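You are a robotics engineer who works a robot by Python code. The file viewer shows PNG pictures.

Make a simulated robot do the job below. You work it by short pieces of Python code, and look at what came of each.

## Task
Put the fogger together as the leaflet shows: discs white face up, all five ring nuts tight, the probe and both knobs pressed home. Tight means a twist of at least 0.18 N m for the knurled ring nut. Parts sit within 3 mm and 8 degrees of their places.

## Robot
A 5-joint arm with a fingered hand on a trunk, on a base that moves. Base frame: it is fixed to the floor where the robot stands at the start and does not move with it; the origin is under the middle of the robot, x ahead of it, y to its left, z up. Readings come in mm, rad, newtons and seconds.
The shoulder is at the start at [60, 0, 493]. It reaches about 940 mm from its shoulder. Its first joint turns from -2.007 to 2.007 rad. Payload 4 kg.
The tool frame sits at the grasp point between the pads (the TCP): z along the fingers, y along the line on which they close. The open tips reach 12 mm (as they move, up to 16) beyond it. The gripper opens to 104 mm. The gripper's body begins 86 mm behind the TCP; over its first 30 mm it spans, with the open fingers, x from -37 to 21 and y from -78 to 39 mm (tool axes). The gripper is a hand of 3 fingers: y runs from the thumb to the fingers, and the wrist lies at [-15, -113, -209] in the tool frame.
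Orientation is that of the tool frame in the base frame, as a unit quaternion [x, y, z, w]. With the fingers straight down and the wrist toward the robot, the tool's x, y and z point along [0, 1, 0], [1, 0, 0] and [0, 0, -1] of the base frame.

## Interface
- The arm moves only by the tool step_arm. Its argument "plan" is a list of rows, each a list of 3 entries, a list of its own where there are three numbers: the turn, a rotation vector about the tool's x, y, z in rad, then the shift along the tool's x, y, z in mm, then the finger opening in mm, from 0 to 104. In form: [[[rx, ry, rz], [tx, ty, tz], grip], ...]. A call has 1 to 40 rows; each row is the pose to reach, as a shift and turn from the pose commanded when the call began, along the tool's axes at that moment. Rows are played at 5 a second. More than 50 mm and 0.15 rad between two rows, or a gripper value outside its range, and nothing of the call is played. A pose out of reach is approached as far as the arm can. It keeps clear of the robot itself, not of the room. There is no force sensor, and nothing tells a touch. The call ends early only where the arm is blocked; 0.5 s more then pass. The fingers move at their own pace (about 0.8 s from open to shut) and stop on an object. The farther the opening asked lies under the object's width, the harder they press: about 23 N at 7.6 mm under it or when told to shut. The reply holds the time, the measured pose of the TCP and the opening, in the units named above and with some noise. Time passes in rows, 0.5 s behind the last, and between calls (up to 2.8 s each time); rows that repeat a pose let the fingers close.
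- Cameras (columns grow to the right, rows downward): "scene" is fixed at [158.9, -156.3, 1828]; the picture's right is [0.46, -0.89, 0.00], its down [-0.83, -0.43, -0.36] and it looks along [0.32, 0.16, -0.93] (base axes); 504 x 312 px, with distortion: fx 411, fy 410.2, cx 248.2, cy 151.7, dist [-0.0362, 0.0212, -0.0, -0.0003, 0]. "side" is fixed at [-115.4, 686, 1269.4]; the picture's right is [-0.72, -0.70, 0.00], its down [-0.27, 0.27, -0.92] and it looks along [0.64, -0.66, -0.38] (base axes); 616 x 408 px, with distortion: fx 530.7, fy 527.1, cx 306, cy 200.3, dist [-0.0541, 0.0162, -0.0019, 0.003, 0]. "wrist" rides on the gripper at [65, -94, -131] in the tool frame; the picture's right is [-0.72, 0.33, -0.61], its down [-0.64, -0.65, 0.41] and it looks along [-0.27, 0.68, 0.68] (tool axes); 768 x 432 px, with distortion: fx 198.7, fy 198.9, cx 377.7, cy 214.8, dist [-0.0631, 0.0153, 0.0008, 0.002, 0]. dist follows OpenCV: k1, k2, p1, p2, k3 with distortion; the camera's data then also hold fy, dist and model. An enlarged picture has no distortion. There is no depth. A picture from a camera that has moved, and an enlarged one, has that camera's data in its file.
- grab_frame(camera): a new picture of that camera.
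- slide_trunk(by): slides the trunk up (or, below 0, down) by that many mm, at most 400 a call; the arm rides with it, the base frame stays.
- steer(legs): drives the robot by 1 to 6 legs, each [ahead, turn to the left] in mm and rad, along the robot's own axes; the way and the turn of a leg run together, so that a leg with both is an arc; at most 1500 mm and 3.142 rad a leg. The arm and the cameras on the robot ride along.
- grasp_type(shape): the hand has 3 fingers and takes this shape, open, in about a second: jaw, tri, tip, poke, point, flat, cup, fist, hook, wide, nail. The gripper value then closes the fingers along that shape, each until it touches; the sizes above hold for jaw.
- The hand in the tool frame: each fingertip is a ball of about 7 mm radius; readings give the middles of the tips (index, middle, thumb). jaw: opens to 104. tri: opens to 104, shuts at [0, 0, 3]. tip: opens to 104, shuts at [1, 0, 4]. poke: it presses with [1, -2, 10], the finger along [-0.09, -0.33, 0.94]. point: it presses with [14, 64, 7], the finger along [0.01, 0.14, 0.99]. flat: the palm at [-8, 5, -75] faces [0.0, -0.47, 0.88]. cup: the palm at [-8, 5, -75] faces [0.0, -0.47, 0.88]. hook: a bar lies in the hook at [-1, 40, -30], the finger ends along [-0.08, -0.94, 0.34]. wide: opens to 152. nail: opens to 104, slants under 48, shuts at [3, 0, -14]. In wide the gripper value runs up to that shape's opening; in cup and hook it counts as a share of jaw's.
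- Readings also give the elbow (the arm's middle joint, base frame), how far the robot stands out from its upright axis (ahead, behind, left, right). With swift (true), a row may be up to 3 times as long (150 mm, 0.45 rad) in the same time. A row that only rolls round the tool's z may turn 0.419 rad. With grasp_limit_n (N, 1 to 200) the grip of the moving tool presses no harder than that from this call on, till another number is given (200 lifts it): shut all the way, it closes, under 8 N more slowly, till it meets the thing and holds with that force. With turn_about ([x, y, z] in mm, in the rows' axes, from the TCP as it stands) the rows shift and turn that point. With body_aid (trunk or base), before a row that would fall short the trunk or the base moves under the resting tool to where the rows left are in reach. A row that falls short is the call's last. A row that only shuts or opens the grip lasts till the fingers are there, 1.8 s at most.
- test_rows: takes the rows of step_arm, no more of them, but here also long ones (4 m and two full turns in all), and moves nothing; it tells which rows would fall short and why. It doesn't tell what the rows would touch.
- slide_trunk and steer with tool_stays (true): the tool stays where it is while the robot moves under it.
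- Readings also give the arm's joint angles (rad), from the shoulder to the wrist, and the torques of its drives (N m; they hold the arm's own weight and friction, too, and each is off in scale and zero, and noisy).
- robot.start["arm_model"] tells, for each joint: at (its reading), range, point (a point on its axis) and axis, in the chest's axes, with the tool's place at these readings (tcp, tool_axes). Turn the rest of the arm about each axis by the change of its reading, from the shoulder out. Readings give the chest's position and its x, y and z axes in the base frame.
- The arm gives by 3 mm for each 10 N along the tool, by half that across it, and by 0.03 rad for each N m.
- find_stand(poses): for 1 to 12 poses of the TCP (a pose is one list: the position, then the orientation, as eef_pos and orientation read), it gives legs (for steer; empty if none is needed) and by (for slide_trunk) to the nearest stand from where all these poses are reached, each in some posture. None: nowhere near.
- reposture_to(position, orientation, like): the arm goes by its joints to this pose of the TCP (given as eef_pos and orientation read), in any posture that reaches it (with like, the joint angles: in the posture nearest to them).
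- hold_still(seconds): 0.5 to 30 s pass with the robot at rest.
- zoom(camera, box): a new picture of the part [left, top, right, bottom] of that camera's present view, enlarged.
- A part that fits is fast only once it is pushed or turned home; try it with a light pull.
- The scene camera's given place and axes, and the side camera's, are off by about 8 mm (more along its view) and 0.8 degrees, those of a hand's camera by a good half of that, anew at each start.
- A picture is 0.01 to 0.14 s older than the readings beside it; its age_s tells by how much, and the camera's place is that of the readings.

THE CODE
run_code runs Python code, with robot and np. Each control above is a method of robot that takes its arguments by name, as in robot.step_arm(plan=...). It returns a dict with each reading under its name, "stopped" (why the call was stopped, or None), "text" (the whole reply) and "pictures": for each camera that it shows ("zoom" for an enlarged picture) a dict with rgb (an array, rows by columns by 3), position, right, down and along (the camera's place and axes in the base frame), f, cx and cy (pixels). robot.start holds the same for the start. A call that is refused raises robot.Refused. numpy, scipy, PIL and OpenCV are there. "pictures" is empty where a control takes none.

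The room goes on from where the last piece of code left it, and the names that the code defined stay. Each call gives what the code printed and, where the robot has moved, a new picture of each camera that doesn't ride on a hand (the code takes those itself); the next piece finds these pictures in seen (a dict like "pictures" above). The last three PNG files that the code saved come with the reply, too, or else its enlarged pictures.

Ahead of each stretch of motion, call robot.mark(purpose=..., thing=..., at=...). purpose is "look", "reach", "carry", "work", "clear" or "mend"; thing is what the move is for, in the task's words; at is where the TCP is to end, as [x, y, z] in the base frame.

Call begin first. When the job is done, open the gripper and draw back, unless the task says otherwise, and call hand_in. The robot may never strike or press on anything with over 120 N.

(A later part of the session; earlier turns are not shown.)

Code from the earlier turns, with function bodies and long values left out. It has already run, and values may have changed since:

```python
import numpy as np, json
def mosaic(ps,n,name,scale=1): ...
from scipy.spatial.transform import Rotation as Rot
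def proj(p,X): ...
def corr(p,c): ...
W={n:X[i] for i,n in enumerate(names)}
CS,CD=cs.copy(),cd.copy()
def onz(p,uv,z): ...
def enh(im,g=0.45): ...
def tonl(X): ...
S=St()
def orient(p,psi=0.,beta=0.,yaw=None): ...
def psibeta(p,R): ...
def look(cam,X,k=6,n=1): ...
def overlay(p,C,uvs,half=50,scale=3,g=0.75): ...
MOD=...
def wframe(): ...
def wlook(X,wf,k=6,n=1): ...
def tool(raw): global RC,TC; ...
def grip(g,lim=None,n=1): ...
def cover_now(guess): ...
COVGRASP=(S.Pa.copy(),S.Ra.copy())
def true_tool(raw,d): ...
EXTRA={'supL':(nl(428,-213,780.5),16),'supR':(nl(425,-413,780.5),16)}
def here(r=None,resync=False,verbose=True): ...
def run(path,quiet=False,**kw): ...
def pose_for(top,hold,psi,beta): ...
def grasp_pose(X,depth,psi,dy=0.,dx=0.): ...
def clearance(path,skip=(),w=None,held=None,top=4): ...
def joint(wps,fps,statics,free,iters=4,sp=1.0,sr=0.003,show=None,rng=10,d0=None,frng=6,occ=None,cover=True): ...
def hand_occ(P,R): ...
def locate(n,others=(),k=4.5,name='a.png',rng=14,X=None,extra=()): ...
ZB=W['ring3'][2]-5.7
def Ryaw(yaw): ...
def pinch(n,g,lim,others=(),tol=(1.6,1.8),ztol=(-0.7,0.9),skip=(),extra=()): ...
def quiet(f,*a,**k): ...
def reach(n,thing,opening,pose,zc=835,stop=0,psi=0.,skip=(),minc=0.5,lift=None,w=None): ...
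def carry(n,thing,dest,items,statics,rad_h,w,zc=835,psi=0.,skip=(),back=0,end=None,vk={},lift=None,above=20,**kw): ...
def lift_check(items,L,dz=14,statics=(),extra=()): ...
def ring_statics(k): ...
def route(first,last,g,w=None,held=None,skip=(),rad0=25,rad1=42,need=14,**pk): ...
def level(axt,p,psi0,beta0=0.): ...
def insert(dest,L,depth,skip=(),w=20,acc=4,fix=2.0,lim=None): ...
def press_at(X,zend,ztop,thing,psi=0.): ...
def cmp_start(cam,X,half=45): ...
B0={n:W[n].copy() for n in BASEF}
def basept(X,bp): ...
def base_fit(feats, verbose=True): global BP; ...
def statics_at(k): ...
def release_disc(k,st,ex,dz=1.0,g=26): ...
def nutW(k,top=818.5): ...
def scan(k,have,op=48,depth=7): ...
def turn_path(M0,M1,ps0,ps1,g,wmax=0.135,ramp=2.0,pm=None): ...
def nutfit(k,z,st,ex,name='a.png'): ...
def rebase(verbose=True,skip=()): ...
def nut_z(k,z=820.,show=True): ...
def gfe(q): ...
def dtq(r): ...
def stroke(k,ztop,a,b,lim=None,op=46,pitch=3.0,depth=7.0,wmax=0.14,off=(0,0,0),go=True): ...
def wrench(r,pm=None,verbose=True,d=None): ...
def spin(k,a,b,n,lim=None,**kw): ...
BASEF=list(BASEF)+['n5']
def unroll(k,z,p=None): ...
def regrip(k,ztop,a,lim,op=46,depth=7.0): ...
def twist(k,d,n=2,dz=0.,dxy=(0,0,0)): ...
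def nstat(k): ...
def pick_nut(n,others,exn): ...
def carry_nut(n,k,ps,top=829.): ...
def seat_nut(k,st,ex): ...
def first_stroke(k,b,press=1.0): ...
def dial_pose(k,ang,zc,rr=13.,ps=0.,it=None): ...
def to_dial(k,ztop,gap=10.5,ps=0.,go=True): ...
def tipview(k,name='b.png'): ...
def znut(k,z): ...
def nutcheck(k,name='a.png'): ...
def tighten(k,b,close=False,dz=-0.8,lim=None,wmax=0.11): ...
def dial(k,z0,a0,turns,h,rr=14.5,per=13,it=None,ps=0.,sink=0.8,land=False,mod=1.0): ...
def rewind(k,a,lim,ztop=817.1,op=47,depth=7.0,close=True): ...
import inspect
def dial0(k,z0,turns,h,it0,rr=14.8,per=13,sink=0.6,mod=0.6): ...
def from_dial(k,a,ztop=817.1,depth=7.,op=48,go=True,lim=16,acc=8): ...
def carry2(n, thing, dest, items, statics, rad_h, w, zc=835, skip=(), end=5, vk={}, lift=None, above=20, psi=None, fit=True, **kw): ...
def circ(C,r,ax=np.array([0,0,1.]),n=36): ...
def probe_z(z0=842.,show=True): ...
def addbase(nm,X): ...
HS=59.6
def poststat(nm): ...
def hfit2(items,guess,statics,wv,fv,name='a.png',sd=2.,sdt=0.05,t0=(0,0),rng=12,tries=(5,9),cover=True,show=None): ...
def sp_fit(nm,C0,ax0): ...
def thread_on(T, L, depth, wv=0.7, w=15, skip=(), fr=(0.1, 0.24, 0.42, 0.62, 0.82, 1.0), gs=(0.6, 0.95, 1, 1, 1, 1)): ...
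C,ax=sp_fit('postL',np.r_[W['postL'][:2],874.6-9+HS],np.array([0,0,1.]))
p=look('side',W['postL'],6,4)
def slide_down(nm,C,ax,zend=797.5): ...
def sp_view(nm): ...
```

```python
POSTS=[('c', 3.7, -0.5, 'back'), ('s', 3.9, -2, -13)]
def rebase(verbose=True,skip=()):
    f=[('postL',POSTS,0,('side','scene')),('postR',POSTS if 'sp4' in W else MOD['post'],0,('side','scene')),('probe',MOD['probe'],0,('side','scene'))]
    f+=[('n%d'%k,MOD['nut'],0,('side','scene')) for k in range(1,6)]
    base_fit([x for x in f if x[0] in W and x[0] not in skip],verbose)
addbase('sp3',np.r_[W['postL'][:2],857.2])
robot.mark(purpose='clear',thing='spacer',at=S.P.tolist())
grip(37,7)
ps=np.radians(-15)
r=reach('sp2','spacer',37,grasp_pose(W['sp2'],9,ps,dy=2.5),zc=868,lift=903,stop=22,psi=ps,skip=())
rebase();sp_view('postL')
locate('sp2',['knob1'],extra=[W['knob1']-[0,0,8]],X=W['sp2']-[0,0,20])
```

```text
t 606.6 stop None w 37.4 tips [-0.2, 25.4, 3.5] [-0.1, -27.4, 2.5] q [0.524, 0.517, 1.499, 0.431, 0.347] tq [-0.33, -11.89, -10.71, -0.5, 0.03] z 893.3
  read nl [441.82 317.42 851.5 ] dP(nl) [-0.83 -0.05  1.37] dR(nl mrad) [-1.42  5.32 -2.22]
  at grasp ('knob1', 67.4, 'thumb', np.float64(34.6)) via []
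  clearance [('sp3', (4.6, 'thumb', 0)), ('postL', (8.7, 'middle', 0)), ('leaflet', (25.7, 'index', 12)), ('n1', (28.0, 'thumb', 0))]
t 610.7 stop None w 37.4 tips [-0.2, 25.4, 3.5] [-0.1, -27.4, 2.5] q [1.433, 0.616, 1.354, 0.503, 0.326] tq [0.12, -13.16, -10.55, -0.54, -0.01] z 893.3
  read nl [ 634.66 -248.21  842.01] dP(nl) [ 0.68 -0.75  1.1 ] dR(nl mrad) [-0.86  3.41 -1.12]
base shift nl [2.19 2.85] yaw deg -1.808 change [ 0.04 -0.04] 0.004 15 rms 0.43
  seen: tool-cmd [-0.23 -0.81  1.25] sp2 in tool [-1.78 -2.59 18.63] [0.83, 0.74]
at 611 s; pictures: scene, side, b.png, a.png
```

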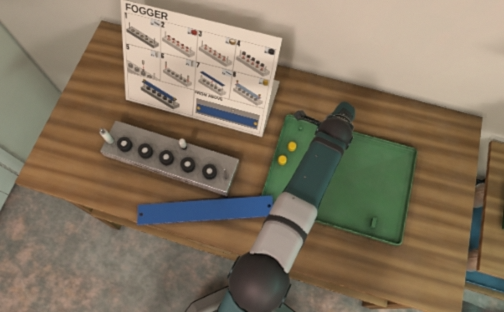

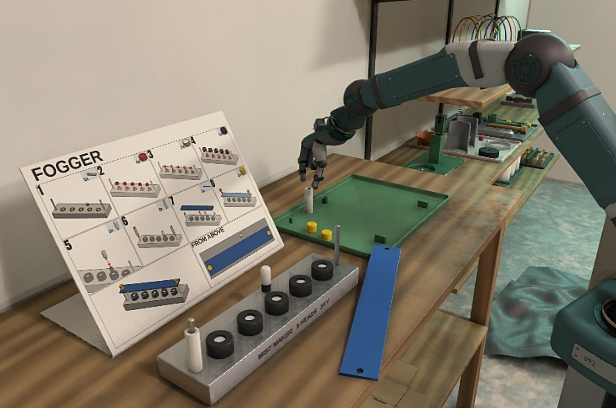

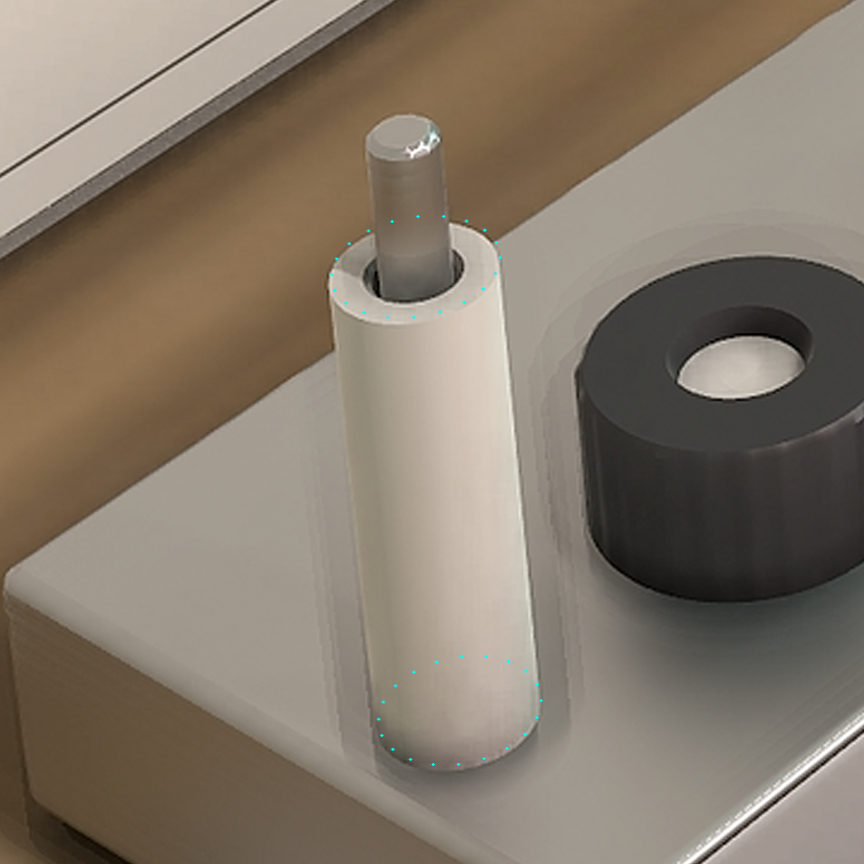

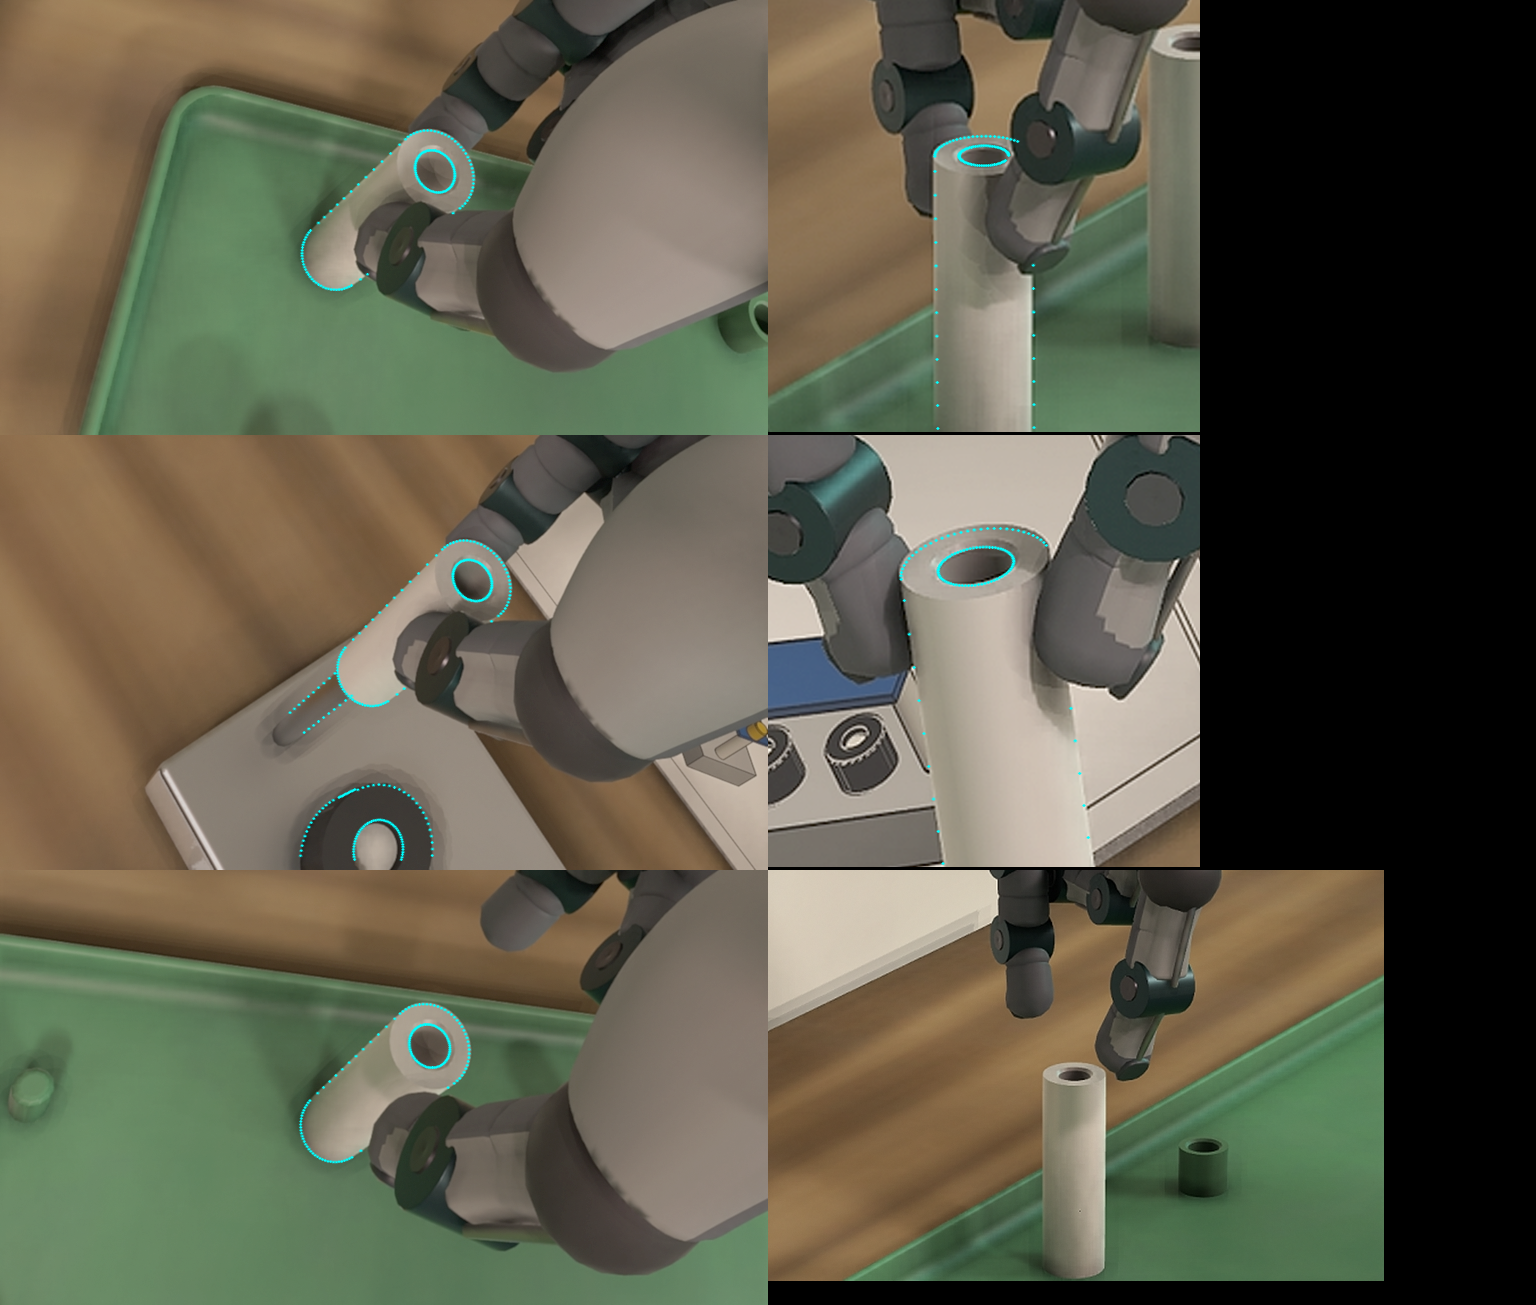

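```python
W['sp3'][2]=B0['sp3'][2]=856.7
r=pinch('sp2',0,7,['knob1'],extra=[W['knob1']-[0,0,8]],tol=(1.0,1.5))
C,ax=hfit2(MOD['sp'],W['sp2'],[(MOD['knob'],W['knob1'])],[(W['sp2']-[0,0,22],4.5),(W['knob1']-[0,0,8],5)],[('side',W['sp2']-[0,0,28],7)],sd=1.5)
```

```text
seen: tool-cmd [-0.21 -0.79  1.24] sp2 in tool [-1.8  -2.59 18.62] [0.82, 0.74]
  clearance [('knob1', (67.4, 'thumb', 3)), ('knob2', (104.4, 'thumb', 3)), ('leaflet', (119.7, 'camera', 3)), ('supL2', (162.2, 'thumb', 3))]
t 611.8 stop None w 37.4 tips [-0.2, 25.4, 3.5] [-0.1, -27.4, 2.5] q [1.429, 0.641, 1.384, 0.449, 0.328] tq [-0.38, -12.91, -10.27, -0.53, 0.04] z 893.3
  read nl [ 635.55 -245.84  818.8 ] dP(nl) [ 1.57  1.62 -0.11] dR(nl mrad) [0.51 5.03 3.15]
  seen: tool-cmd [0.14 1.02 0.25] sp2 in tool [ 1.11 -2.18 -4.26] [0.76, 0.73]
t 612.5 stop None w 37.4 tips [-0.2, 25.4, 3.5] [-0.1, -27.4, 2.5] q [1.433, 0.639, 1.386, 0.449, 0.326] tq [0.05, -12.59, -10.88, -0.43, 0.02] z 893.3
  trimmed [-0.14 -1.02 -0.25]
t 613.8 stop None w 11.6 tips [0.9, 10.1, 4.4] [0.1, -15.8, 3.1] q [1.431, 0.639, 1.386, 0.447, 0.326] tq [-0.26, -12.73, -10.69, -0.51, 0.03] z 893.3
  read nl [ 634.54 -248.03  819.2 ] dP(nl) [ 0.56 -0.57  0.29] dR(nl mrad) [-1.29  2.69  2.  ]
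  part nl [ 631.4  -243.57  824.77] tilt [-1.17  0.8 ] in tool [ 3.26 -3.96 -6.38] tool-cmd [ 0.07  0.42 -1.06] {(0, 1): 0.84, (1, 0): 0.77, (2, 1): 0.78}
at 614 s; pictures: scene, side, a.png
```

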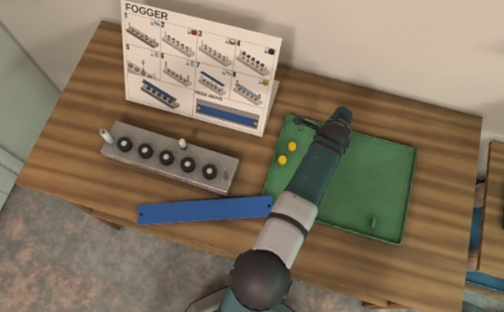

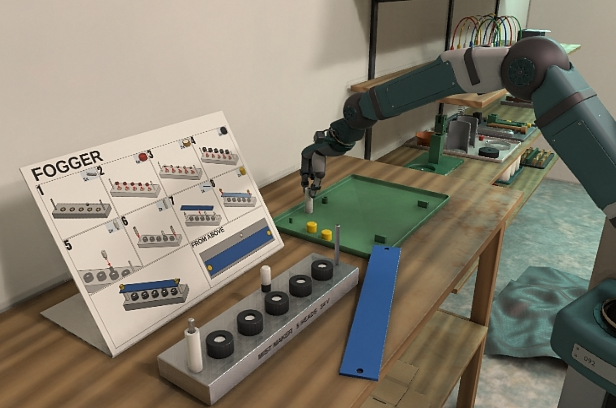

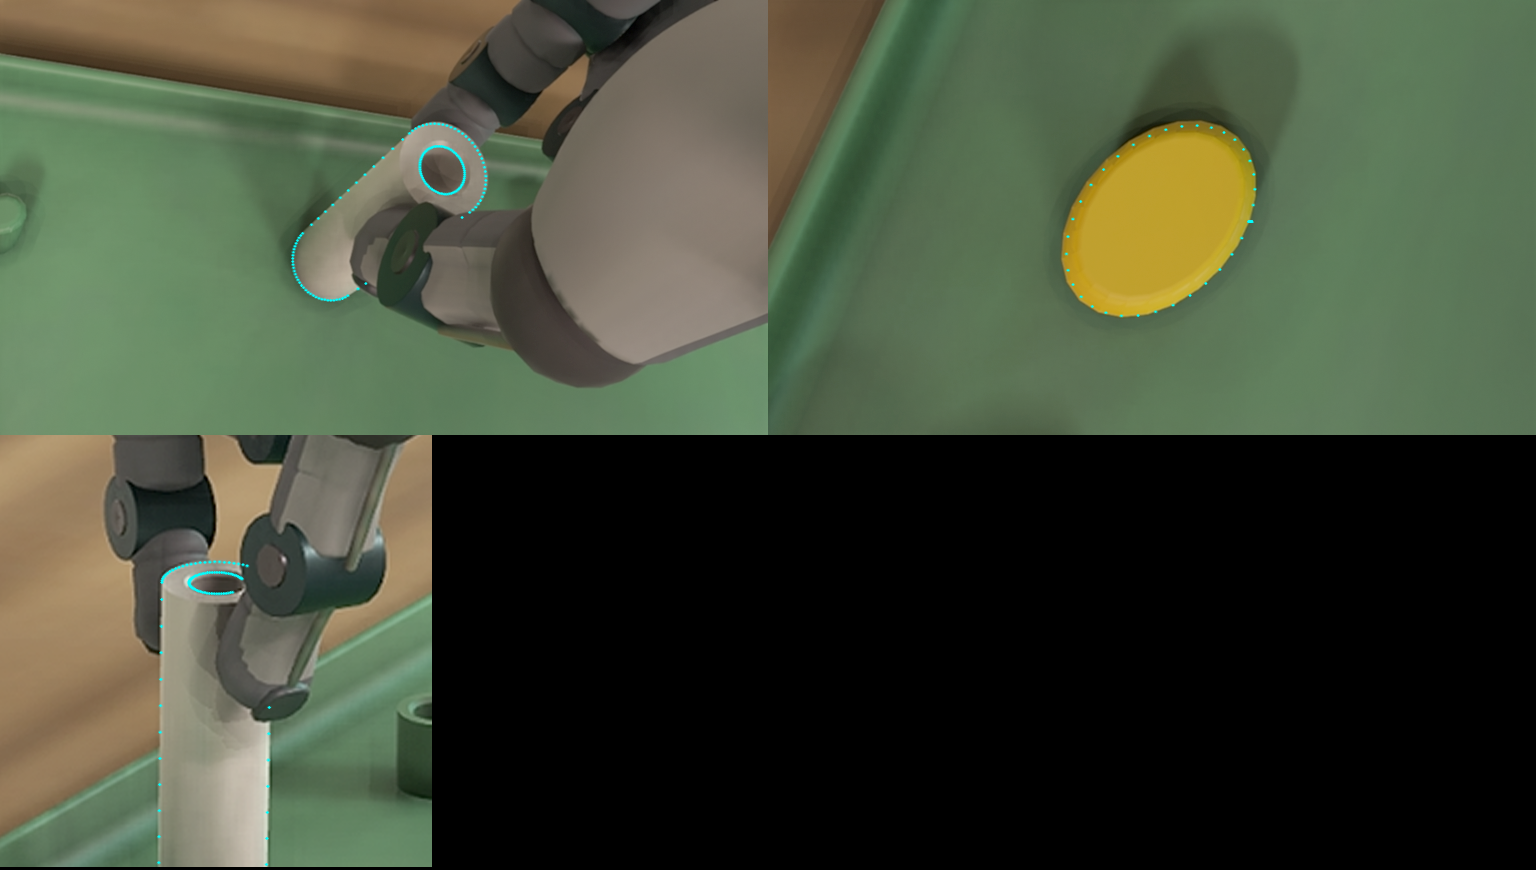

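```python
S.C=S.Pv+S.Rv@np.array([3.1,-3.7,-6.0]);S.ax=np.array([0,0,1.])+0.008*S.Rv[:,1];S.ax/=np.linalg.norm(S.ax)
dest=np.r_[W['postR'][:2],874.6+7+HS]
carry2('sp2','spacer',dest,MOD['sp'],None,(9,HS),13,zc=948,lift=890,above=14,end=84,fit=False,vk=dict(acc=8))
C,ax=sp_fit('postR',dest,np.array([0,0,1.]))
def post_view(nm,C,ax):
    p=look('side',W[nm],6,4);mosaic([overlay(p,W[nm]+[0,0,4],proj(p,np.vstack([circ(W[nm]-[0,0,.7],3.9,n=16),circ(C-HS*ax,8.9,ax,24)])),70,5,0.8)],1,'b.png')
post_view('postR',C,ax)
```

```text
psi,beta [-14.77  -0.19]
  clearance [('postR', (8.1, 'held', 13)), ('n5', (66.4, 'held', 13)), ('knob1', (68.6, 'held', 5)), ('d5', (71.9, 'held', 13))]
t 617.0 stop None w 11.9 tips [0.9, 10.1, 4.4] [0.1, -15.8, 3.1] q [1.059, -0.047, 1.997, 0.52, 0.319] tq [-0.18, -6.16, -10.99, -0.51, 0.04] z 893.3
  read nl [429.52 -24.77 935.24] dP(nl) [-0.47 -0.88  0.53] dR(nl mrad) [-4.49  2.27 -0.51]
  part nl [426.64 -22.38 941.23] tilt [-0.13  0.65] in tool [ 3.61 -3.62 -7.09] tool-cmd [ 0.08 -0.97 -1.13] {(0, 0): 0.6, (0, 1): 0.75, (0, 2): 0.79, (1, 0): 0.65, (1, 1): 0.68, (1, 2): 0.96, (2, 2): 0.92, (3, 2): 0.79}
bottom off [ 0.34 -1.31  7.02]
at 617 s; pictures: scene, side, a.png, b.png
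```

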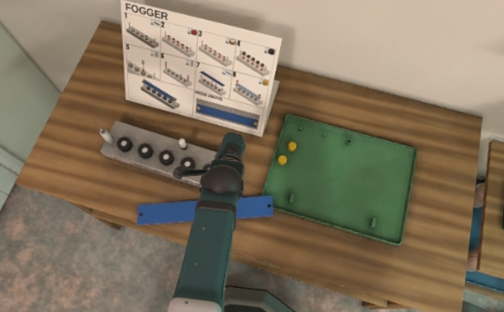

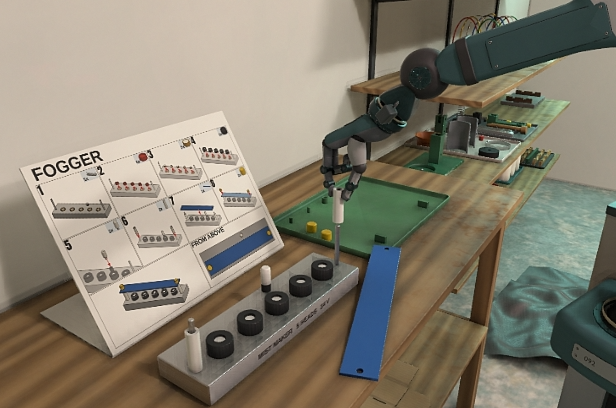

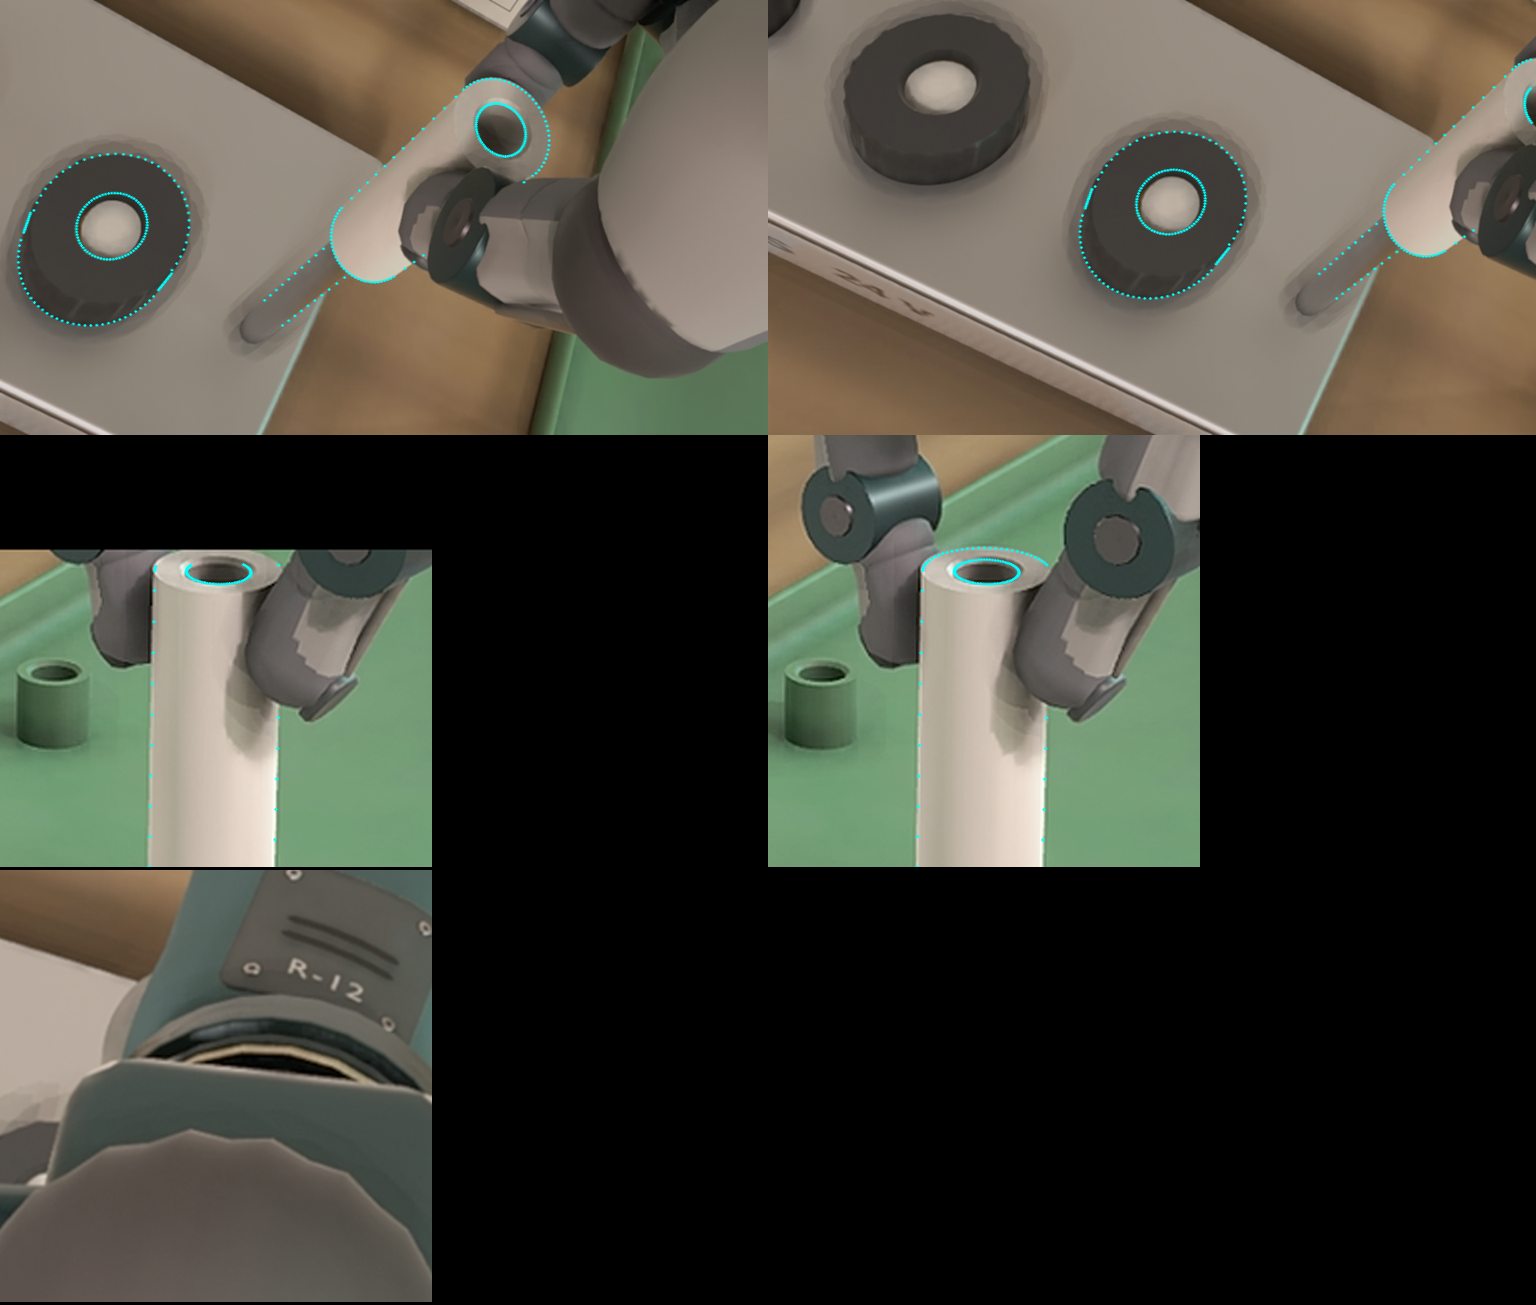

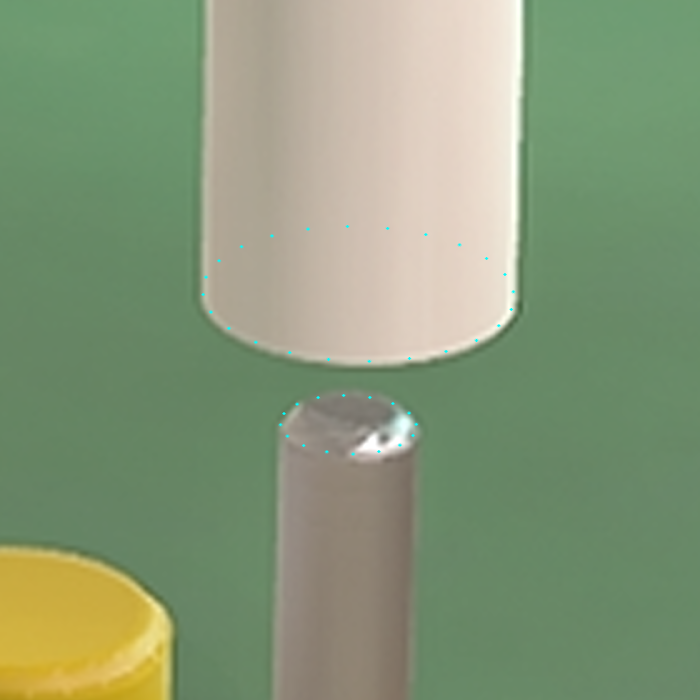

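```python
r=thread_on(W['postR'],HS,9,wv=0.5)
x=wrench(r,verbose=False)
C,ax=sp_fit('postR',np.r_[W['postR'][:2],874.6-9+HS],np.array([0,0,1.]))
b=C-HS*ax-W['postR']
if abs(x[2])<1.5 and np.hypot(*b[:2])<1.2 and b[2]<-7:
    slide_down('postR',C,ax,797.3);sp_view('postR')
else: post_view('postR',C,ax)
```

```text
psi,beta [-14.77  -0.19 -15.6   -0.  ]
  clearance [('postR', (31.1, 'thumb', 5)), ('n5', (92.1, 'thumb', 5)), ('d5', (97.6, 'thumb', 5))]
t 618.7 stop None w 11.9 tips [0.9, 10.1, 4.4] [0.1, -15.8, 3.1] q [1.058, -0.03, 2.026, 0.478, 0.344] tq [-0.33, -6.07, -10.39, -0.58, 0.04] z 893.3
  read nl [430.26 -24.04 918.86] dP(nl) [0.45 0.14 1.33] dR(nl mrad) [-0.77  5.56 -0.54]
  force on part nl [ 0.3  0.3 -0.1] twist cw 0.008 +- 0.043 tilt [0.   0.01]
  part nl [426.86 -21.03 924.95] tilt [ 0.18 -0.05] in tool [ 3.92 -3.97 -7.74] tool-cmd [ 0.74  0.55 -0.98] {(0, 1): 0.74, (0, 2): 0.84, (1, 1): 0.73, (1, 2): 0.95, (2, 2): 0.78, (3, 2): 0.75}
bottom off [ 0.24  0.77 -9.27]
  clearance [('postR', (-0.8, 'thumb', 4)), ('n5', (32.3, 'thumb', 8)), ('base', (39.8, 'thumb', 8))]
t 623.0 stop None w 13.4 tips [0.9, 10.1, 4.4] [2.4, -16.1, 2.7] q [1.059, 0.052, 2.143, 0.278, 0.344] tq [0.3, -6.44, -9.96, -0.58, 0.02] z 893.3
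  read nl [428.43 -24.49 851.39] dP(nl) [-1.14  0.22  1.91] dR(nl mrad) [-0.63  5.93 -3.07]
  force on part nl [ 0.8 -0.9 -0.2] twist cw 0.026 +- 0.042 tilt [0. 0.]
at 623 s; pictures: scene, side, a.png, b.png
```

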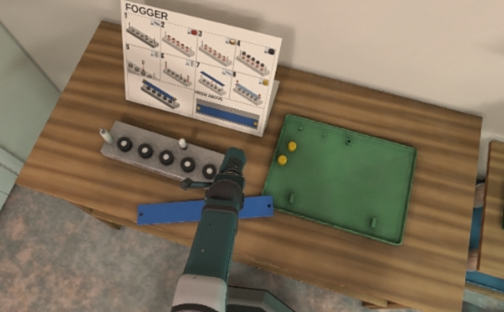

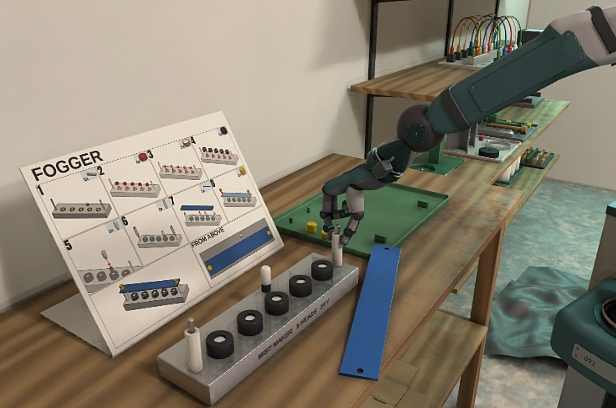

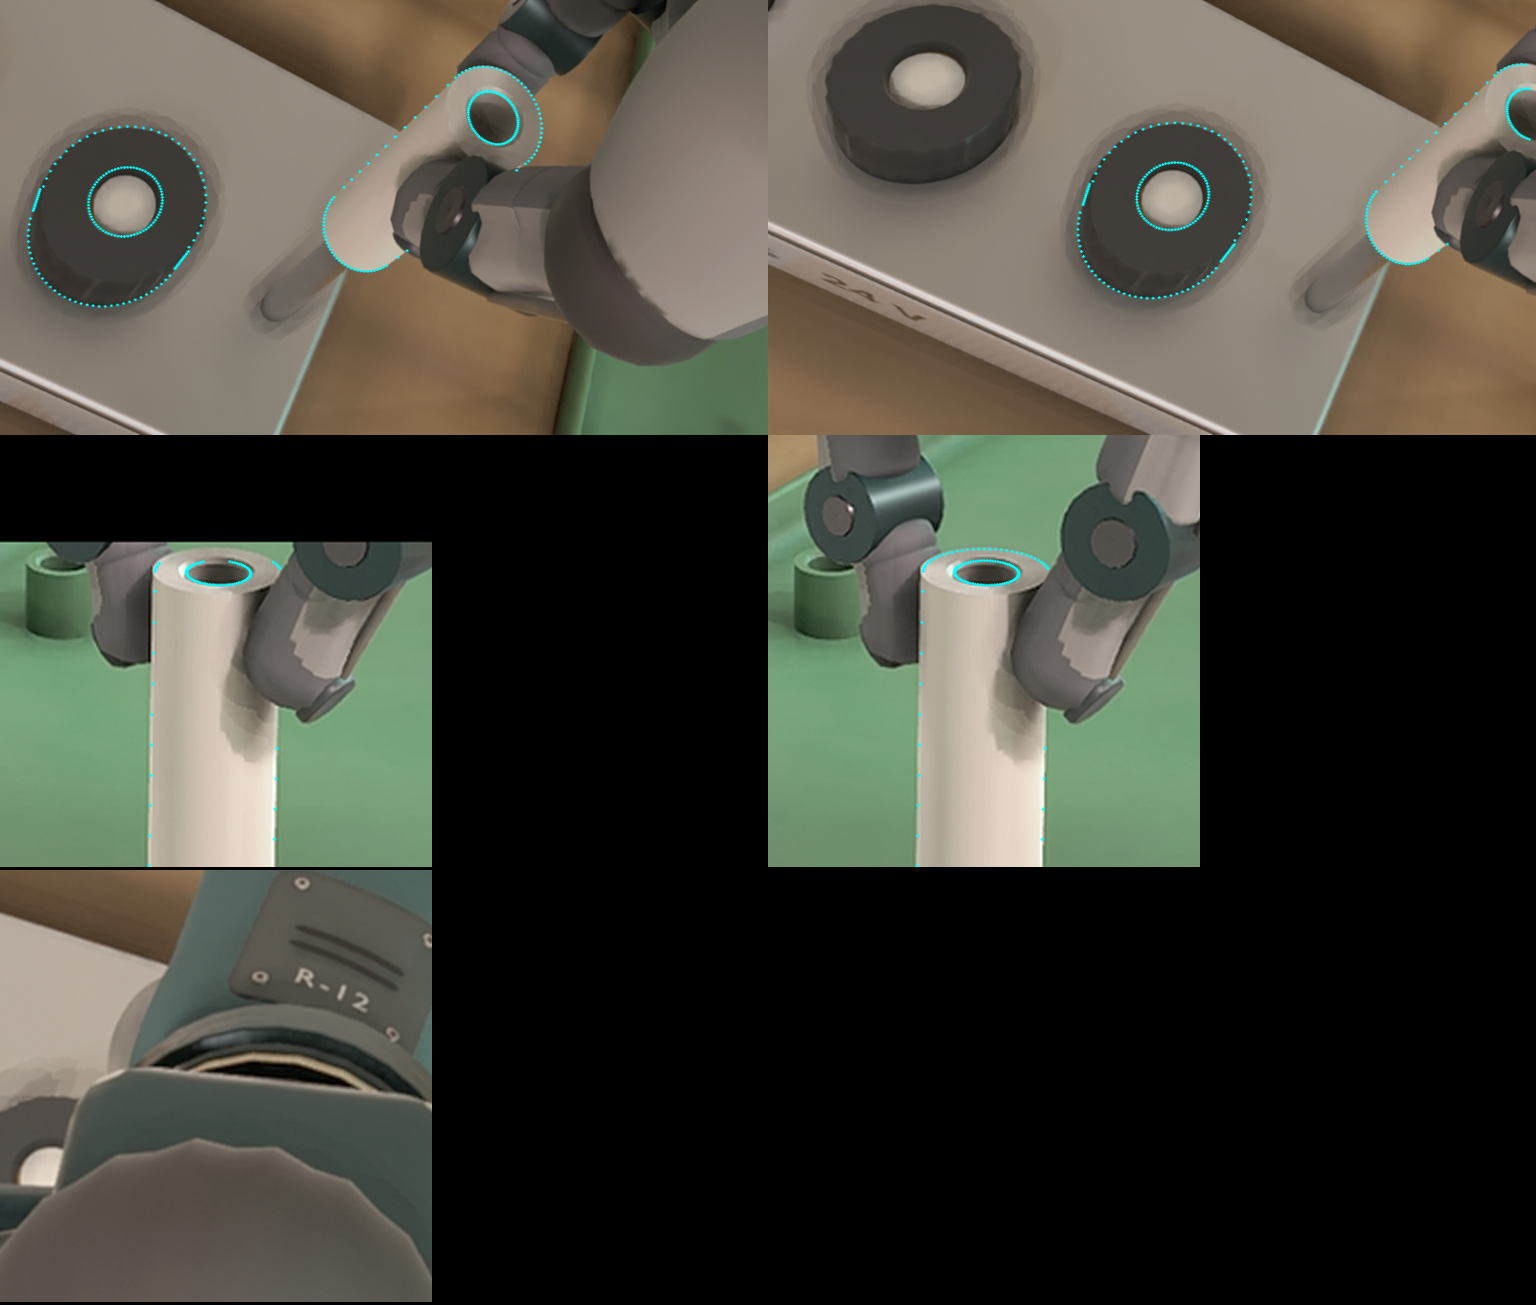

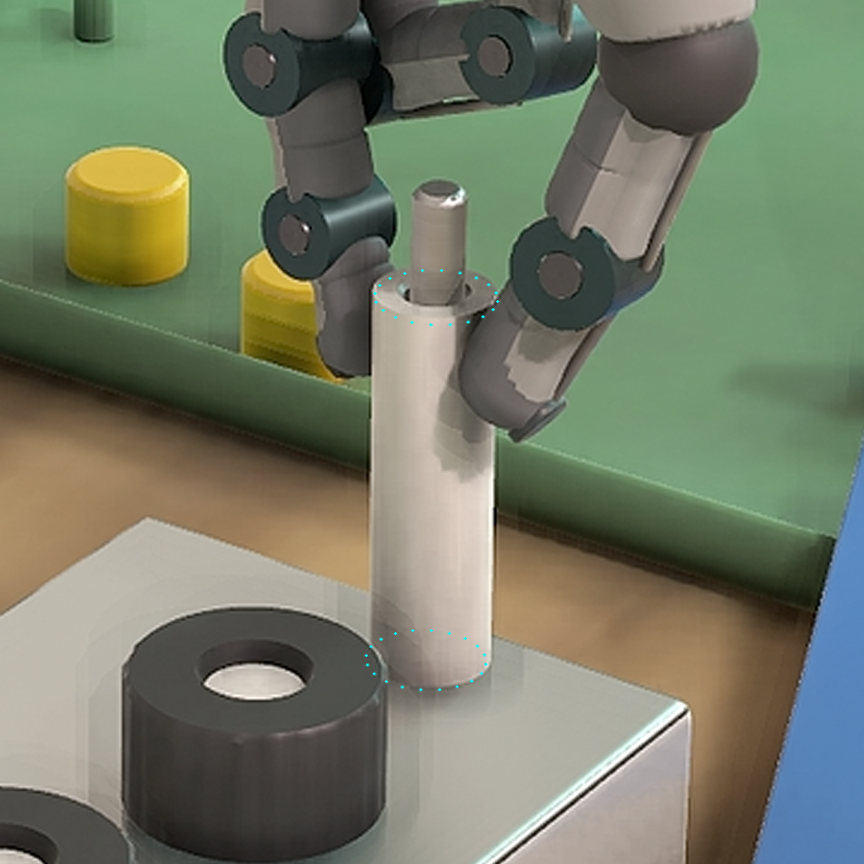

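```python
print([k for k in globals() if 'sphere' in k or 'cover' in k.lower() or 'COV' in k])
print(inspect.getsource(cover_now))
print(COVGRASP)
print({k:(tonl(v[0]).round(1),v[1]) for k,v in EXTRA.items()})
print(BASEF)
for k in('bFL','bFR','bBR','bBL','holeL','holeR','cFL','cBL','cBR','cFR','postL','postR'): print(k,tonl(W[k]))
print(S.r['stands out'],S.r['robot x, y, heading'],tonl(np.r_[S.sh[:2],0]),S.r['trunk travel left (down, up)'])
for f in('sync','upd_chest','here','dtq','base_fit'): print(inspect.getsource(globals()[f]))
```

```text
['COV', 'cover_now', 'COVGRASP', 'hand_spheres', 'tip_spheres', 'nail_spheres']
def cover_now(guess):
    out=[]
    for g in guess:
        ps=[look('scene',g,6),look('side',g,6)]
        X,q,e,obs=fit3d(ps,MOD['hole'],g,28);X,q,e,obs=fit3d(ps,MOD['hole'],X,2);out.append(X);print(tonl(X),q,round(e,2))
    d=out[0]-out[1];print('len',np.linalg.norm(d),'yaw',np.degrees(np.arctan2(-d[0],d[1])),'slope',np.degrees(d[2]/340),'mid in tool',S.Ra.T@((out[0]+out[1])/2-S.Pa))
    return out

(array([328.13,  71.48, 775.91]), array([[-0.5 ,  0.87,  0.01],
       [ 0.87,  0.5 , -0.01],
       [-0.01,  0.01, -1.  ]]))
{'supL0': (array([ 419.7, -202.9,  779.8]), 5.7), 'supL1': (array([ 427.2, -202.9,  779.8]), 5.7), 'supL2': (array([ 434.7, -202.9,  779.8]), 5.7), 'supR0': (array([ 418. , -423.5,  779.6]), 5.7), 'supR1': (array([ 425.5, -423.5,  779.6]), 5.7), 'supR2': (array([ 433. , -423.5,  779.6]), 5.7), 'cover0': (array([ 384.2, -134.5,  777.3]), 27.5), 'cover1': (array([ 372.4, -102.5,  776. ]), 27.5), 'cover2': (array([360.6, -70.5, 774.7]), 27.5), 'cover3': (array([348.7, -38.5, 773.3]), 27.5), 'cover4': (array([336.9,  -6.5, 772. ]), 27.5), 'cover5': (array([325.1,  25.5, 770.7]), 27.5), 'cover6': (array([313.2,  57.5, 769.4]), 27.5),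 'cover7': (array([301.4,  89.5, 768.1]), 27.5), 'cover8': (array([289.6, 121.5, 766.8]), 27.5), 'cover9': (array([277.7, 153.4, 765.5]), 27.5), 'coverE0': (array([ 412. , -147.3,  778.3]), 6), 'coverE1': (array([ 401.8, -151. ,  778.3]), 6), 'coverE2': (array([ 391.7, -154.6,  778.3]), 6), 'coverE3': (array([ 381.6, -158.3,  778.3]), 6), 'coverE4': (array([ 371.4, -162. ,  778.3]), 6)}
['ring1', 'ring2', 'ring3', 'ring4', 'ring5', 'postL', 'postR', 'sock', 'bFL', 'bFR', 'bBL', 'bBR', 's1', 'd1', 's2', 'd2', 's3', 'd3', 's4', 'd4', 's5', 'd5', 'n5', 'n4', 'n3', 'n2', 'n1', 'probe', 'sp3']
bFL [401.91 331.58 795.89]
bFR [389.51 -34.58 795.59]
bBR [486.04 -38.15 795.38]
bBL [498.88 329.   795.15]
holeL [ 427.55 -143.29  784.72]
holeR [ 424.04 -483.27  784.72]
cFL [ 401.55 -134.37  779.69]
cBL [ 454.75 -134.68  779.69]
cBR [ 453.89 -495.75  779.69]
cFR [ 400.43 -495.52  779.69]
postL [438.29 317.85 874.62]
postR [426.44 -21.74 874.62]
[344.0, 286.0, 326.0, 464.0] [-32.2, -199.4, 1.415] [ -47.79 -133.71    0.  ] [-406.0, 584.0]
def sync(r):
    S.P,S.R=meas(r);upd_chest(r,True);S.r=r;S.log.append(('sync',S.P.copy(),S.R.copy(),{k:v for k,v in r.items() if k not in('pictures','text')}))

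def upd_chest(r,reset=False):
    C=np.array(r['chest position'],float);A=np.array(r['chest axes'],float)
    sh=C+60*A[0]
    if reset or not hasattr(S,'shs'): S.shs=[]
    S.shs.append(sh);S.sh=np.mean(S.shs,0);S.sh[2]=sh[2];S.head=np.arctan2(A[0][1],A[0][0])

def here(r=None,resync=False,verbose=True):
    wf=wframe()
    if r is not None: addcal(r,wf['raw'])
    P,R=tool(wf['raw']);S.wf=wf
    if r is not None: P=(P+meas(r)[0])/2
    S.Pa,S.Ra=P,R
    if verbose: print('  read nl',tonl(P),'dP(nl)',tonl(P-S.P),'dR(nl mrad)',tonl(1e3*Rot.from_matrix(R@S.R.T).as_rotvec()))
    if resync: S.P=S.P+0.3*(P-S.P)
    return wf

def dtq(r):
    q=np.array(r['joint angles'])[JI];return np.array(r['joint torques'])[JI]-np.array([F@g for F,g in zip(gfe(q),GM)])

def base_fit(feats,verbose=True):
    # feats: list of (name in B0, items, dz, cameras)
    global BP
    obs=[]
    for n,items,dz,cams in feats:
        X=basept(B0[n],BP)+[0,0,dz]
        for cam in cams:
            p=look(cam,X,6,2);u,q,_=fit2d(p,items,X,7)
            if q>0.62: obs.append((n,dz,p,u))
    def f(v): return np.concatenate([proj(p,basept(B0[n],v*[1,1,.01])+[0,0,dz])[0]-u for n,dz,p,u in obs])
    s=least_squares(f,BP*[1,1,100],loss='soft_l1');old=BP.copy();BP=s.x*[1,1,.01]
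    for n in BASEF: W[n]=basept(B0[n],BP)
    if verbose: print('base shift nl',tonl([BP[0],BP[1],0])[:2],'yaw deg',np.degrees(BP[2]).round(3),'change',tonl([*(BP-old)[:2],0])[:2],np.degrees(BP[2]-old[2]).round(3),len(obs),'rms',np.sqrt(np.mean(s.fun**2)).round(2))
at 623 s; pictures: none, as the robot has not moved
```

```python
print(robot.start['stands out'],robot.start['robot x, y, heading'],robot.start['eef_pos'])
seenso=set()
for e in S.log:
    r=e[3];k=tuple(r['stands out'])
    if len(seenso)<400: seenso.add(k)
a=np.array(list(seenso));print(a.min(0),a.max(0))
for e in S.log[:14]: print(e[0],e[3]['time_s'],e[3]['stands out'],e[3]['robot x, y, heading'],e[3]['eef_pos'])
p1=robot.zoom(camera='scene',box=[60,170,340,312])['pictures']['zoom'];p2=robot.zoom(camera='side',box=[330,190,616,408])['pictures']['zoom']
mosaic([enh(p1['rgb'],0.7),enh(p2['rgb'],0.7)],1,'a.png',1.8)
```

```text
[286.0, 286.0, 326.0, 326.0] [3.3, 1.5, 0.002] [184.0, -254.8, 1022.9]
[286. 286. 326. 326.] [686. 286. 326. 792.]
sync 0.0 [286.0, 286.0, 326.0, 326.0] [3.3, 1.5, 0.002] [184.0, -254.8, 1022.9]
sync 6.0 [286.0, 286.0, 326.0, 326.0] [-69.5, -408.4, 1.414] [215.1, -263.3, 1021.6]
step 8.1 [286.0, 286.0, 326.0, 479.0] [-69.5, -408.2, 1.414] [370.1, -251.6, 879.8]
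step 16.2 [300.0, 286.0, 326.0, 581.0] [-69.5, -408.2, 1.414] [475.4, -230.4, 813.1]
step 17.4 [300.0, 286.0, 326.0, 579.0] [-69.5, -408.2, 1.414] [473.0, -230.8, 786.7]
step 18.7 [300.0, 286.0, 326.0, 573.0] [-69.5, -408.2, 1.414] [474.6, -231.5, 787.3]
step 19.8 [300.0, 286.0, 326.0, 573.0] [-69.5, -408.2, 1.414] [473.5, -230.8, 817.6]
step 22.5 [370.0, 286.0, 326.0, 381.0] [-69.5, -408.2, 1.414] [299.2, -135.6, 830.9]
sync 24.3 [371.0, 286.0, 326.0, 381.0] [-32.1, -199.3, 1.415] [333.3, 72.9, 831.3]
step 26.0 [371.0, 286.0, 326.0, 375.0] [-32.2, -199.5, 1.415] [329.1, 71.7, 776.1]
step 27.5 [371.0, 286.0, 326.0, 376.0] [-32.2, -199.5, 1.415] [325.5, 69.3, 772.9]
step 30.1 [286.0, 286.0, 326.0, 573.0] [-32.2, -199.4, 1.415] [494.5, -81.7, 861.0]
step 32.7 [286.0, 286.0, 326.0, 668.0] [-32.2, -199.4, 1.415] [609.1, -113.0, 836.7]
step 34.3 [286.0, 286.0, 326.0, 669.0] [-32.2, -199.4, 1.415] [609.3, -115.5, 777.6]
at 623 s; pictures: a.png
```

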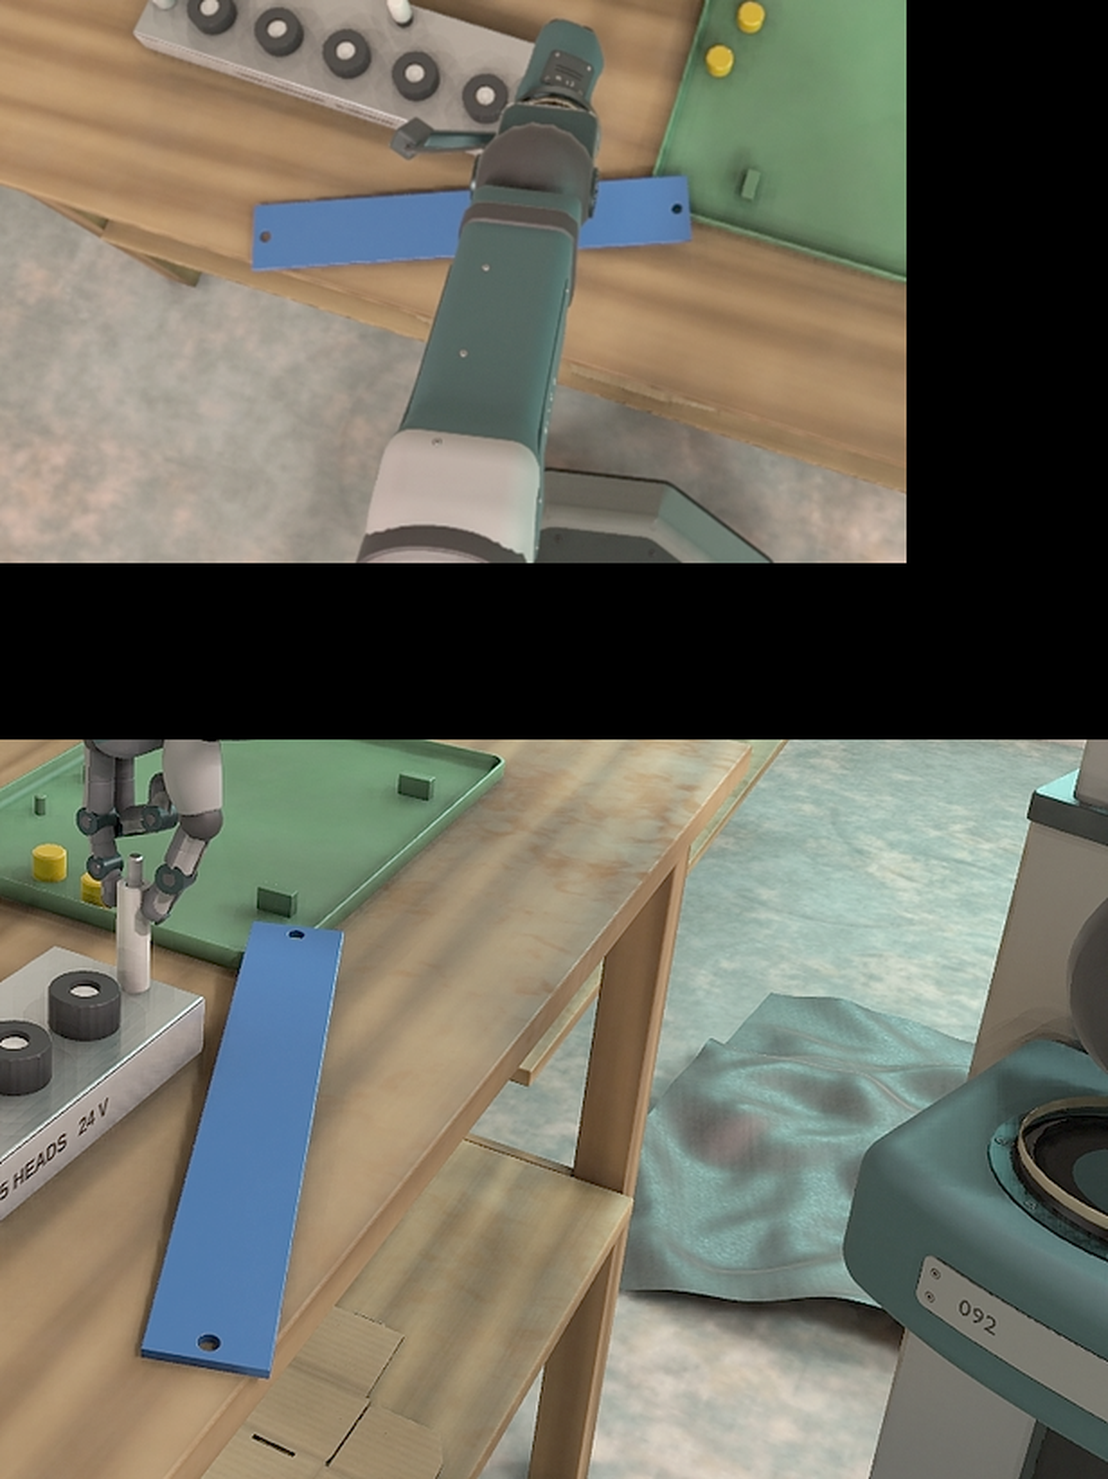

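```python
q1=corr(p1,CS);q2=corr(p2,CD)
cx,cy,hd=S.r['robot x, y, heading'];Rr_=Rot.from_rotvec([0,0,hd]).as_matrix()
print('centre nl',tonl([cx,cy,0]))
for uv in((550,468),(668,480),(775,562),(660,516)):
    u=np.array(uv)/1.8
    print(uv,[(z,(Rr_.T@(onz(q1,u,z)-[cx,cy,0]))[:2].round()) for z in(0,60,120,200,280)])
for nm,uv in(('shelf corner',(632,1198)),('leg top',(685,870))):
    u=(np.array(uv)-[0,740])/1.8
    print(nm,[(z,tonl(onz(q2,u,z))[:2].round()) for z in(200,250,300,350,400,730)])
for uv in((195,283),(105,238),(850,450)):
    u=np.array(uv)/1.8
    print(uv,[(z,tonl(onz(q1,u,z))[:2].round()) for z in(0,200,250,300,350,400)])
```

```text
centre nl [ -67.67 -190.31    0.  ]
(550, 468) [(0, array([ 209., -208.])), (60, array([ 205., -207.])), (120, array([ 200., -206.])), (200, array([ 194., -205.])), (280, array([ 189., -204.]))]
(668, 480) [(0, array([  74., -287.])), (60, array([  74., -283.])), (120, array([  74., -280.])), (200, array([  74., -275.])), (280, array([  74., -271.]))]
(775, 562) [(0, array([ -96., -285.])), (60, array([ -90., -282.])), (120, array([ -85., -279.])), (200, array([ -77., -274.])), (280, array([ -70., -270.]))]
(660, 516) [(0, array([  57., -244.])), (60, array([  57., -242.])), (120, array([  58., -240.])), (200, array([  59., -237.])), (280, array([  59., -235.]))]
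shelf corner [(200, array([ 315., -843.])), (250, array([ 301., -771.])), (300, array([ 287., -699.])), (350, array([ 273., -627.])), (400, array([ 259., -555.])), (730, array([166., -80.]))]
leg top [(200, array([  472., -1639.])), (250, array([  450., -1530.])), (300, array([  429., -1421.])), (350, array([  408., -1312.])), (400, array([  386., -1202.])), (730, array([ 245., -481.]))]
(195, 283) [(0, array([290., 487.])), (200, array([273., 414.])), (250, array([268., 396.])), (300, array([264., 378.])), (350, array([259., 360.])), (400, array([255., 342.]))]
(105, 238) [(0, array([313., 634.])), (200, array([293., 546.])), (250, array([288., 523.])), (300, array([283., 501.])), (350, array([278., 479.])), (400, array([273., 457.]))]
(850, 450) [(0, array([ 333., -437.])), (200, array([ 310., -409.])), (250, array([ 305., -402.])), (300, array([ 299., -395.])), (350, array([ 294., -388.])), (400, array([ 288., -381.]))]
at 623 s; pictures: none, as the robot has not moved
```

```python
ps_=robot.start['pictures'];print(ps_.keys())
mosaic([enh(ps_['scene']['rgb'],0.7),enh(ps_['side']['rgb'],0.7),enh(ps_['wrist']['rgb'],0.7)],1,'a.png',1.7)
wf=wframe();mosaic([enh(wf['rgb'],0.7)],1,'b.png',1.7)
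print(robot.start['arm_model'])
```

```text
dict_keys(['scene', 'wrist', 'side'])
{'at': [1.17408, -0.30997, 0.0, 0.85434, 0.0, 1.45264, 0.04259], 'range': [[-1.95477, 1.95477], [-0.31416, 2.70526], [0.0, 0.0], [0.03491, 2.56563], [0.0, 0.0], [-2.00713, 2.00713], [-3.00197, 3.00197]], 'point': [[60.0, 0.0, -99.9], [60.0, 0.0, 0.1], [48.0, 28.6, 97.0], [33.8, 62.6, 334.7], [44.1, 37.9, 451.1], [92.4, -77.3, 657.4], [117.0, -136.1, 628.5]], 'axis': [[0.0, 0.0001, -1.0], [0.9223, 0.3865, 0.0], [0.0, 0.0, 0.0], [0.9223, 0.3865, 0.0], [0.0, 0.0, 0.0], [0.9223, 0.3865, 0.0], [0.3519, -0.8398, -0.4134]], 'slides': [False, False, False, False, False, False, False], 'tcp': [185.0, -255.4, 528.6], 'tool_axes': [[0.9283, 0.3699, 0.0387], [0.308, -0.8228, 0.4777], [0.2086, -0.4315, -0.8776]]}
at 623 s; pictures: b.png
```

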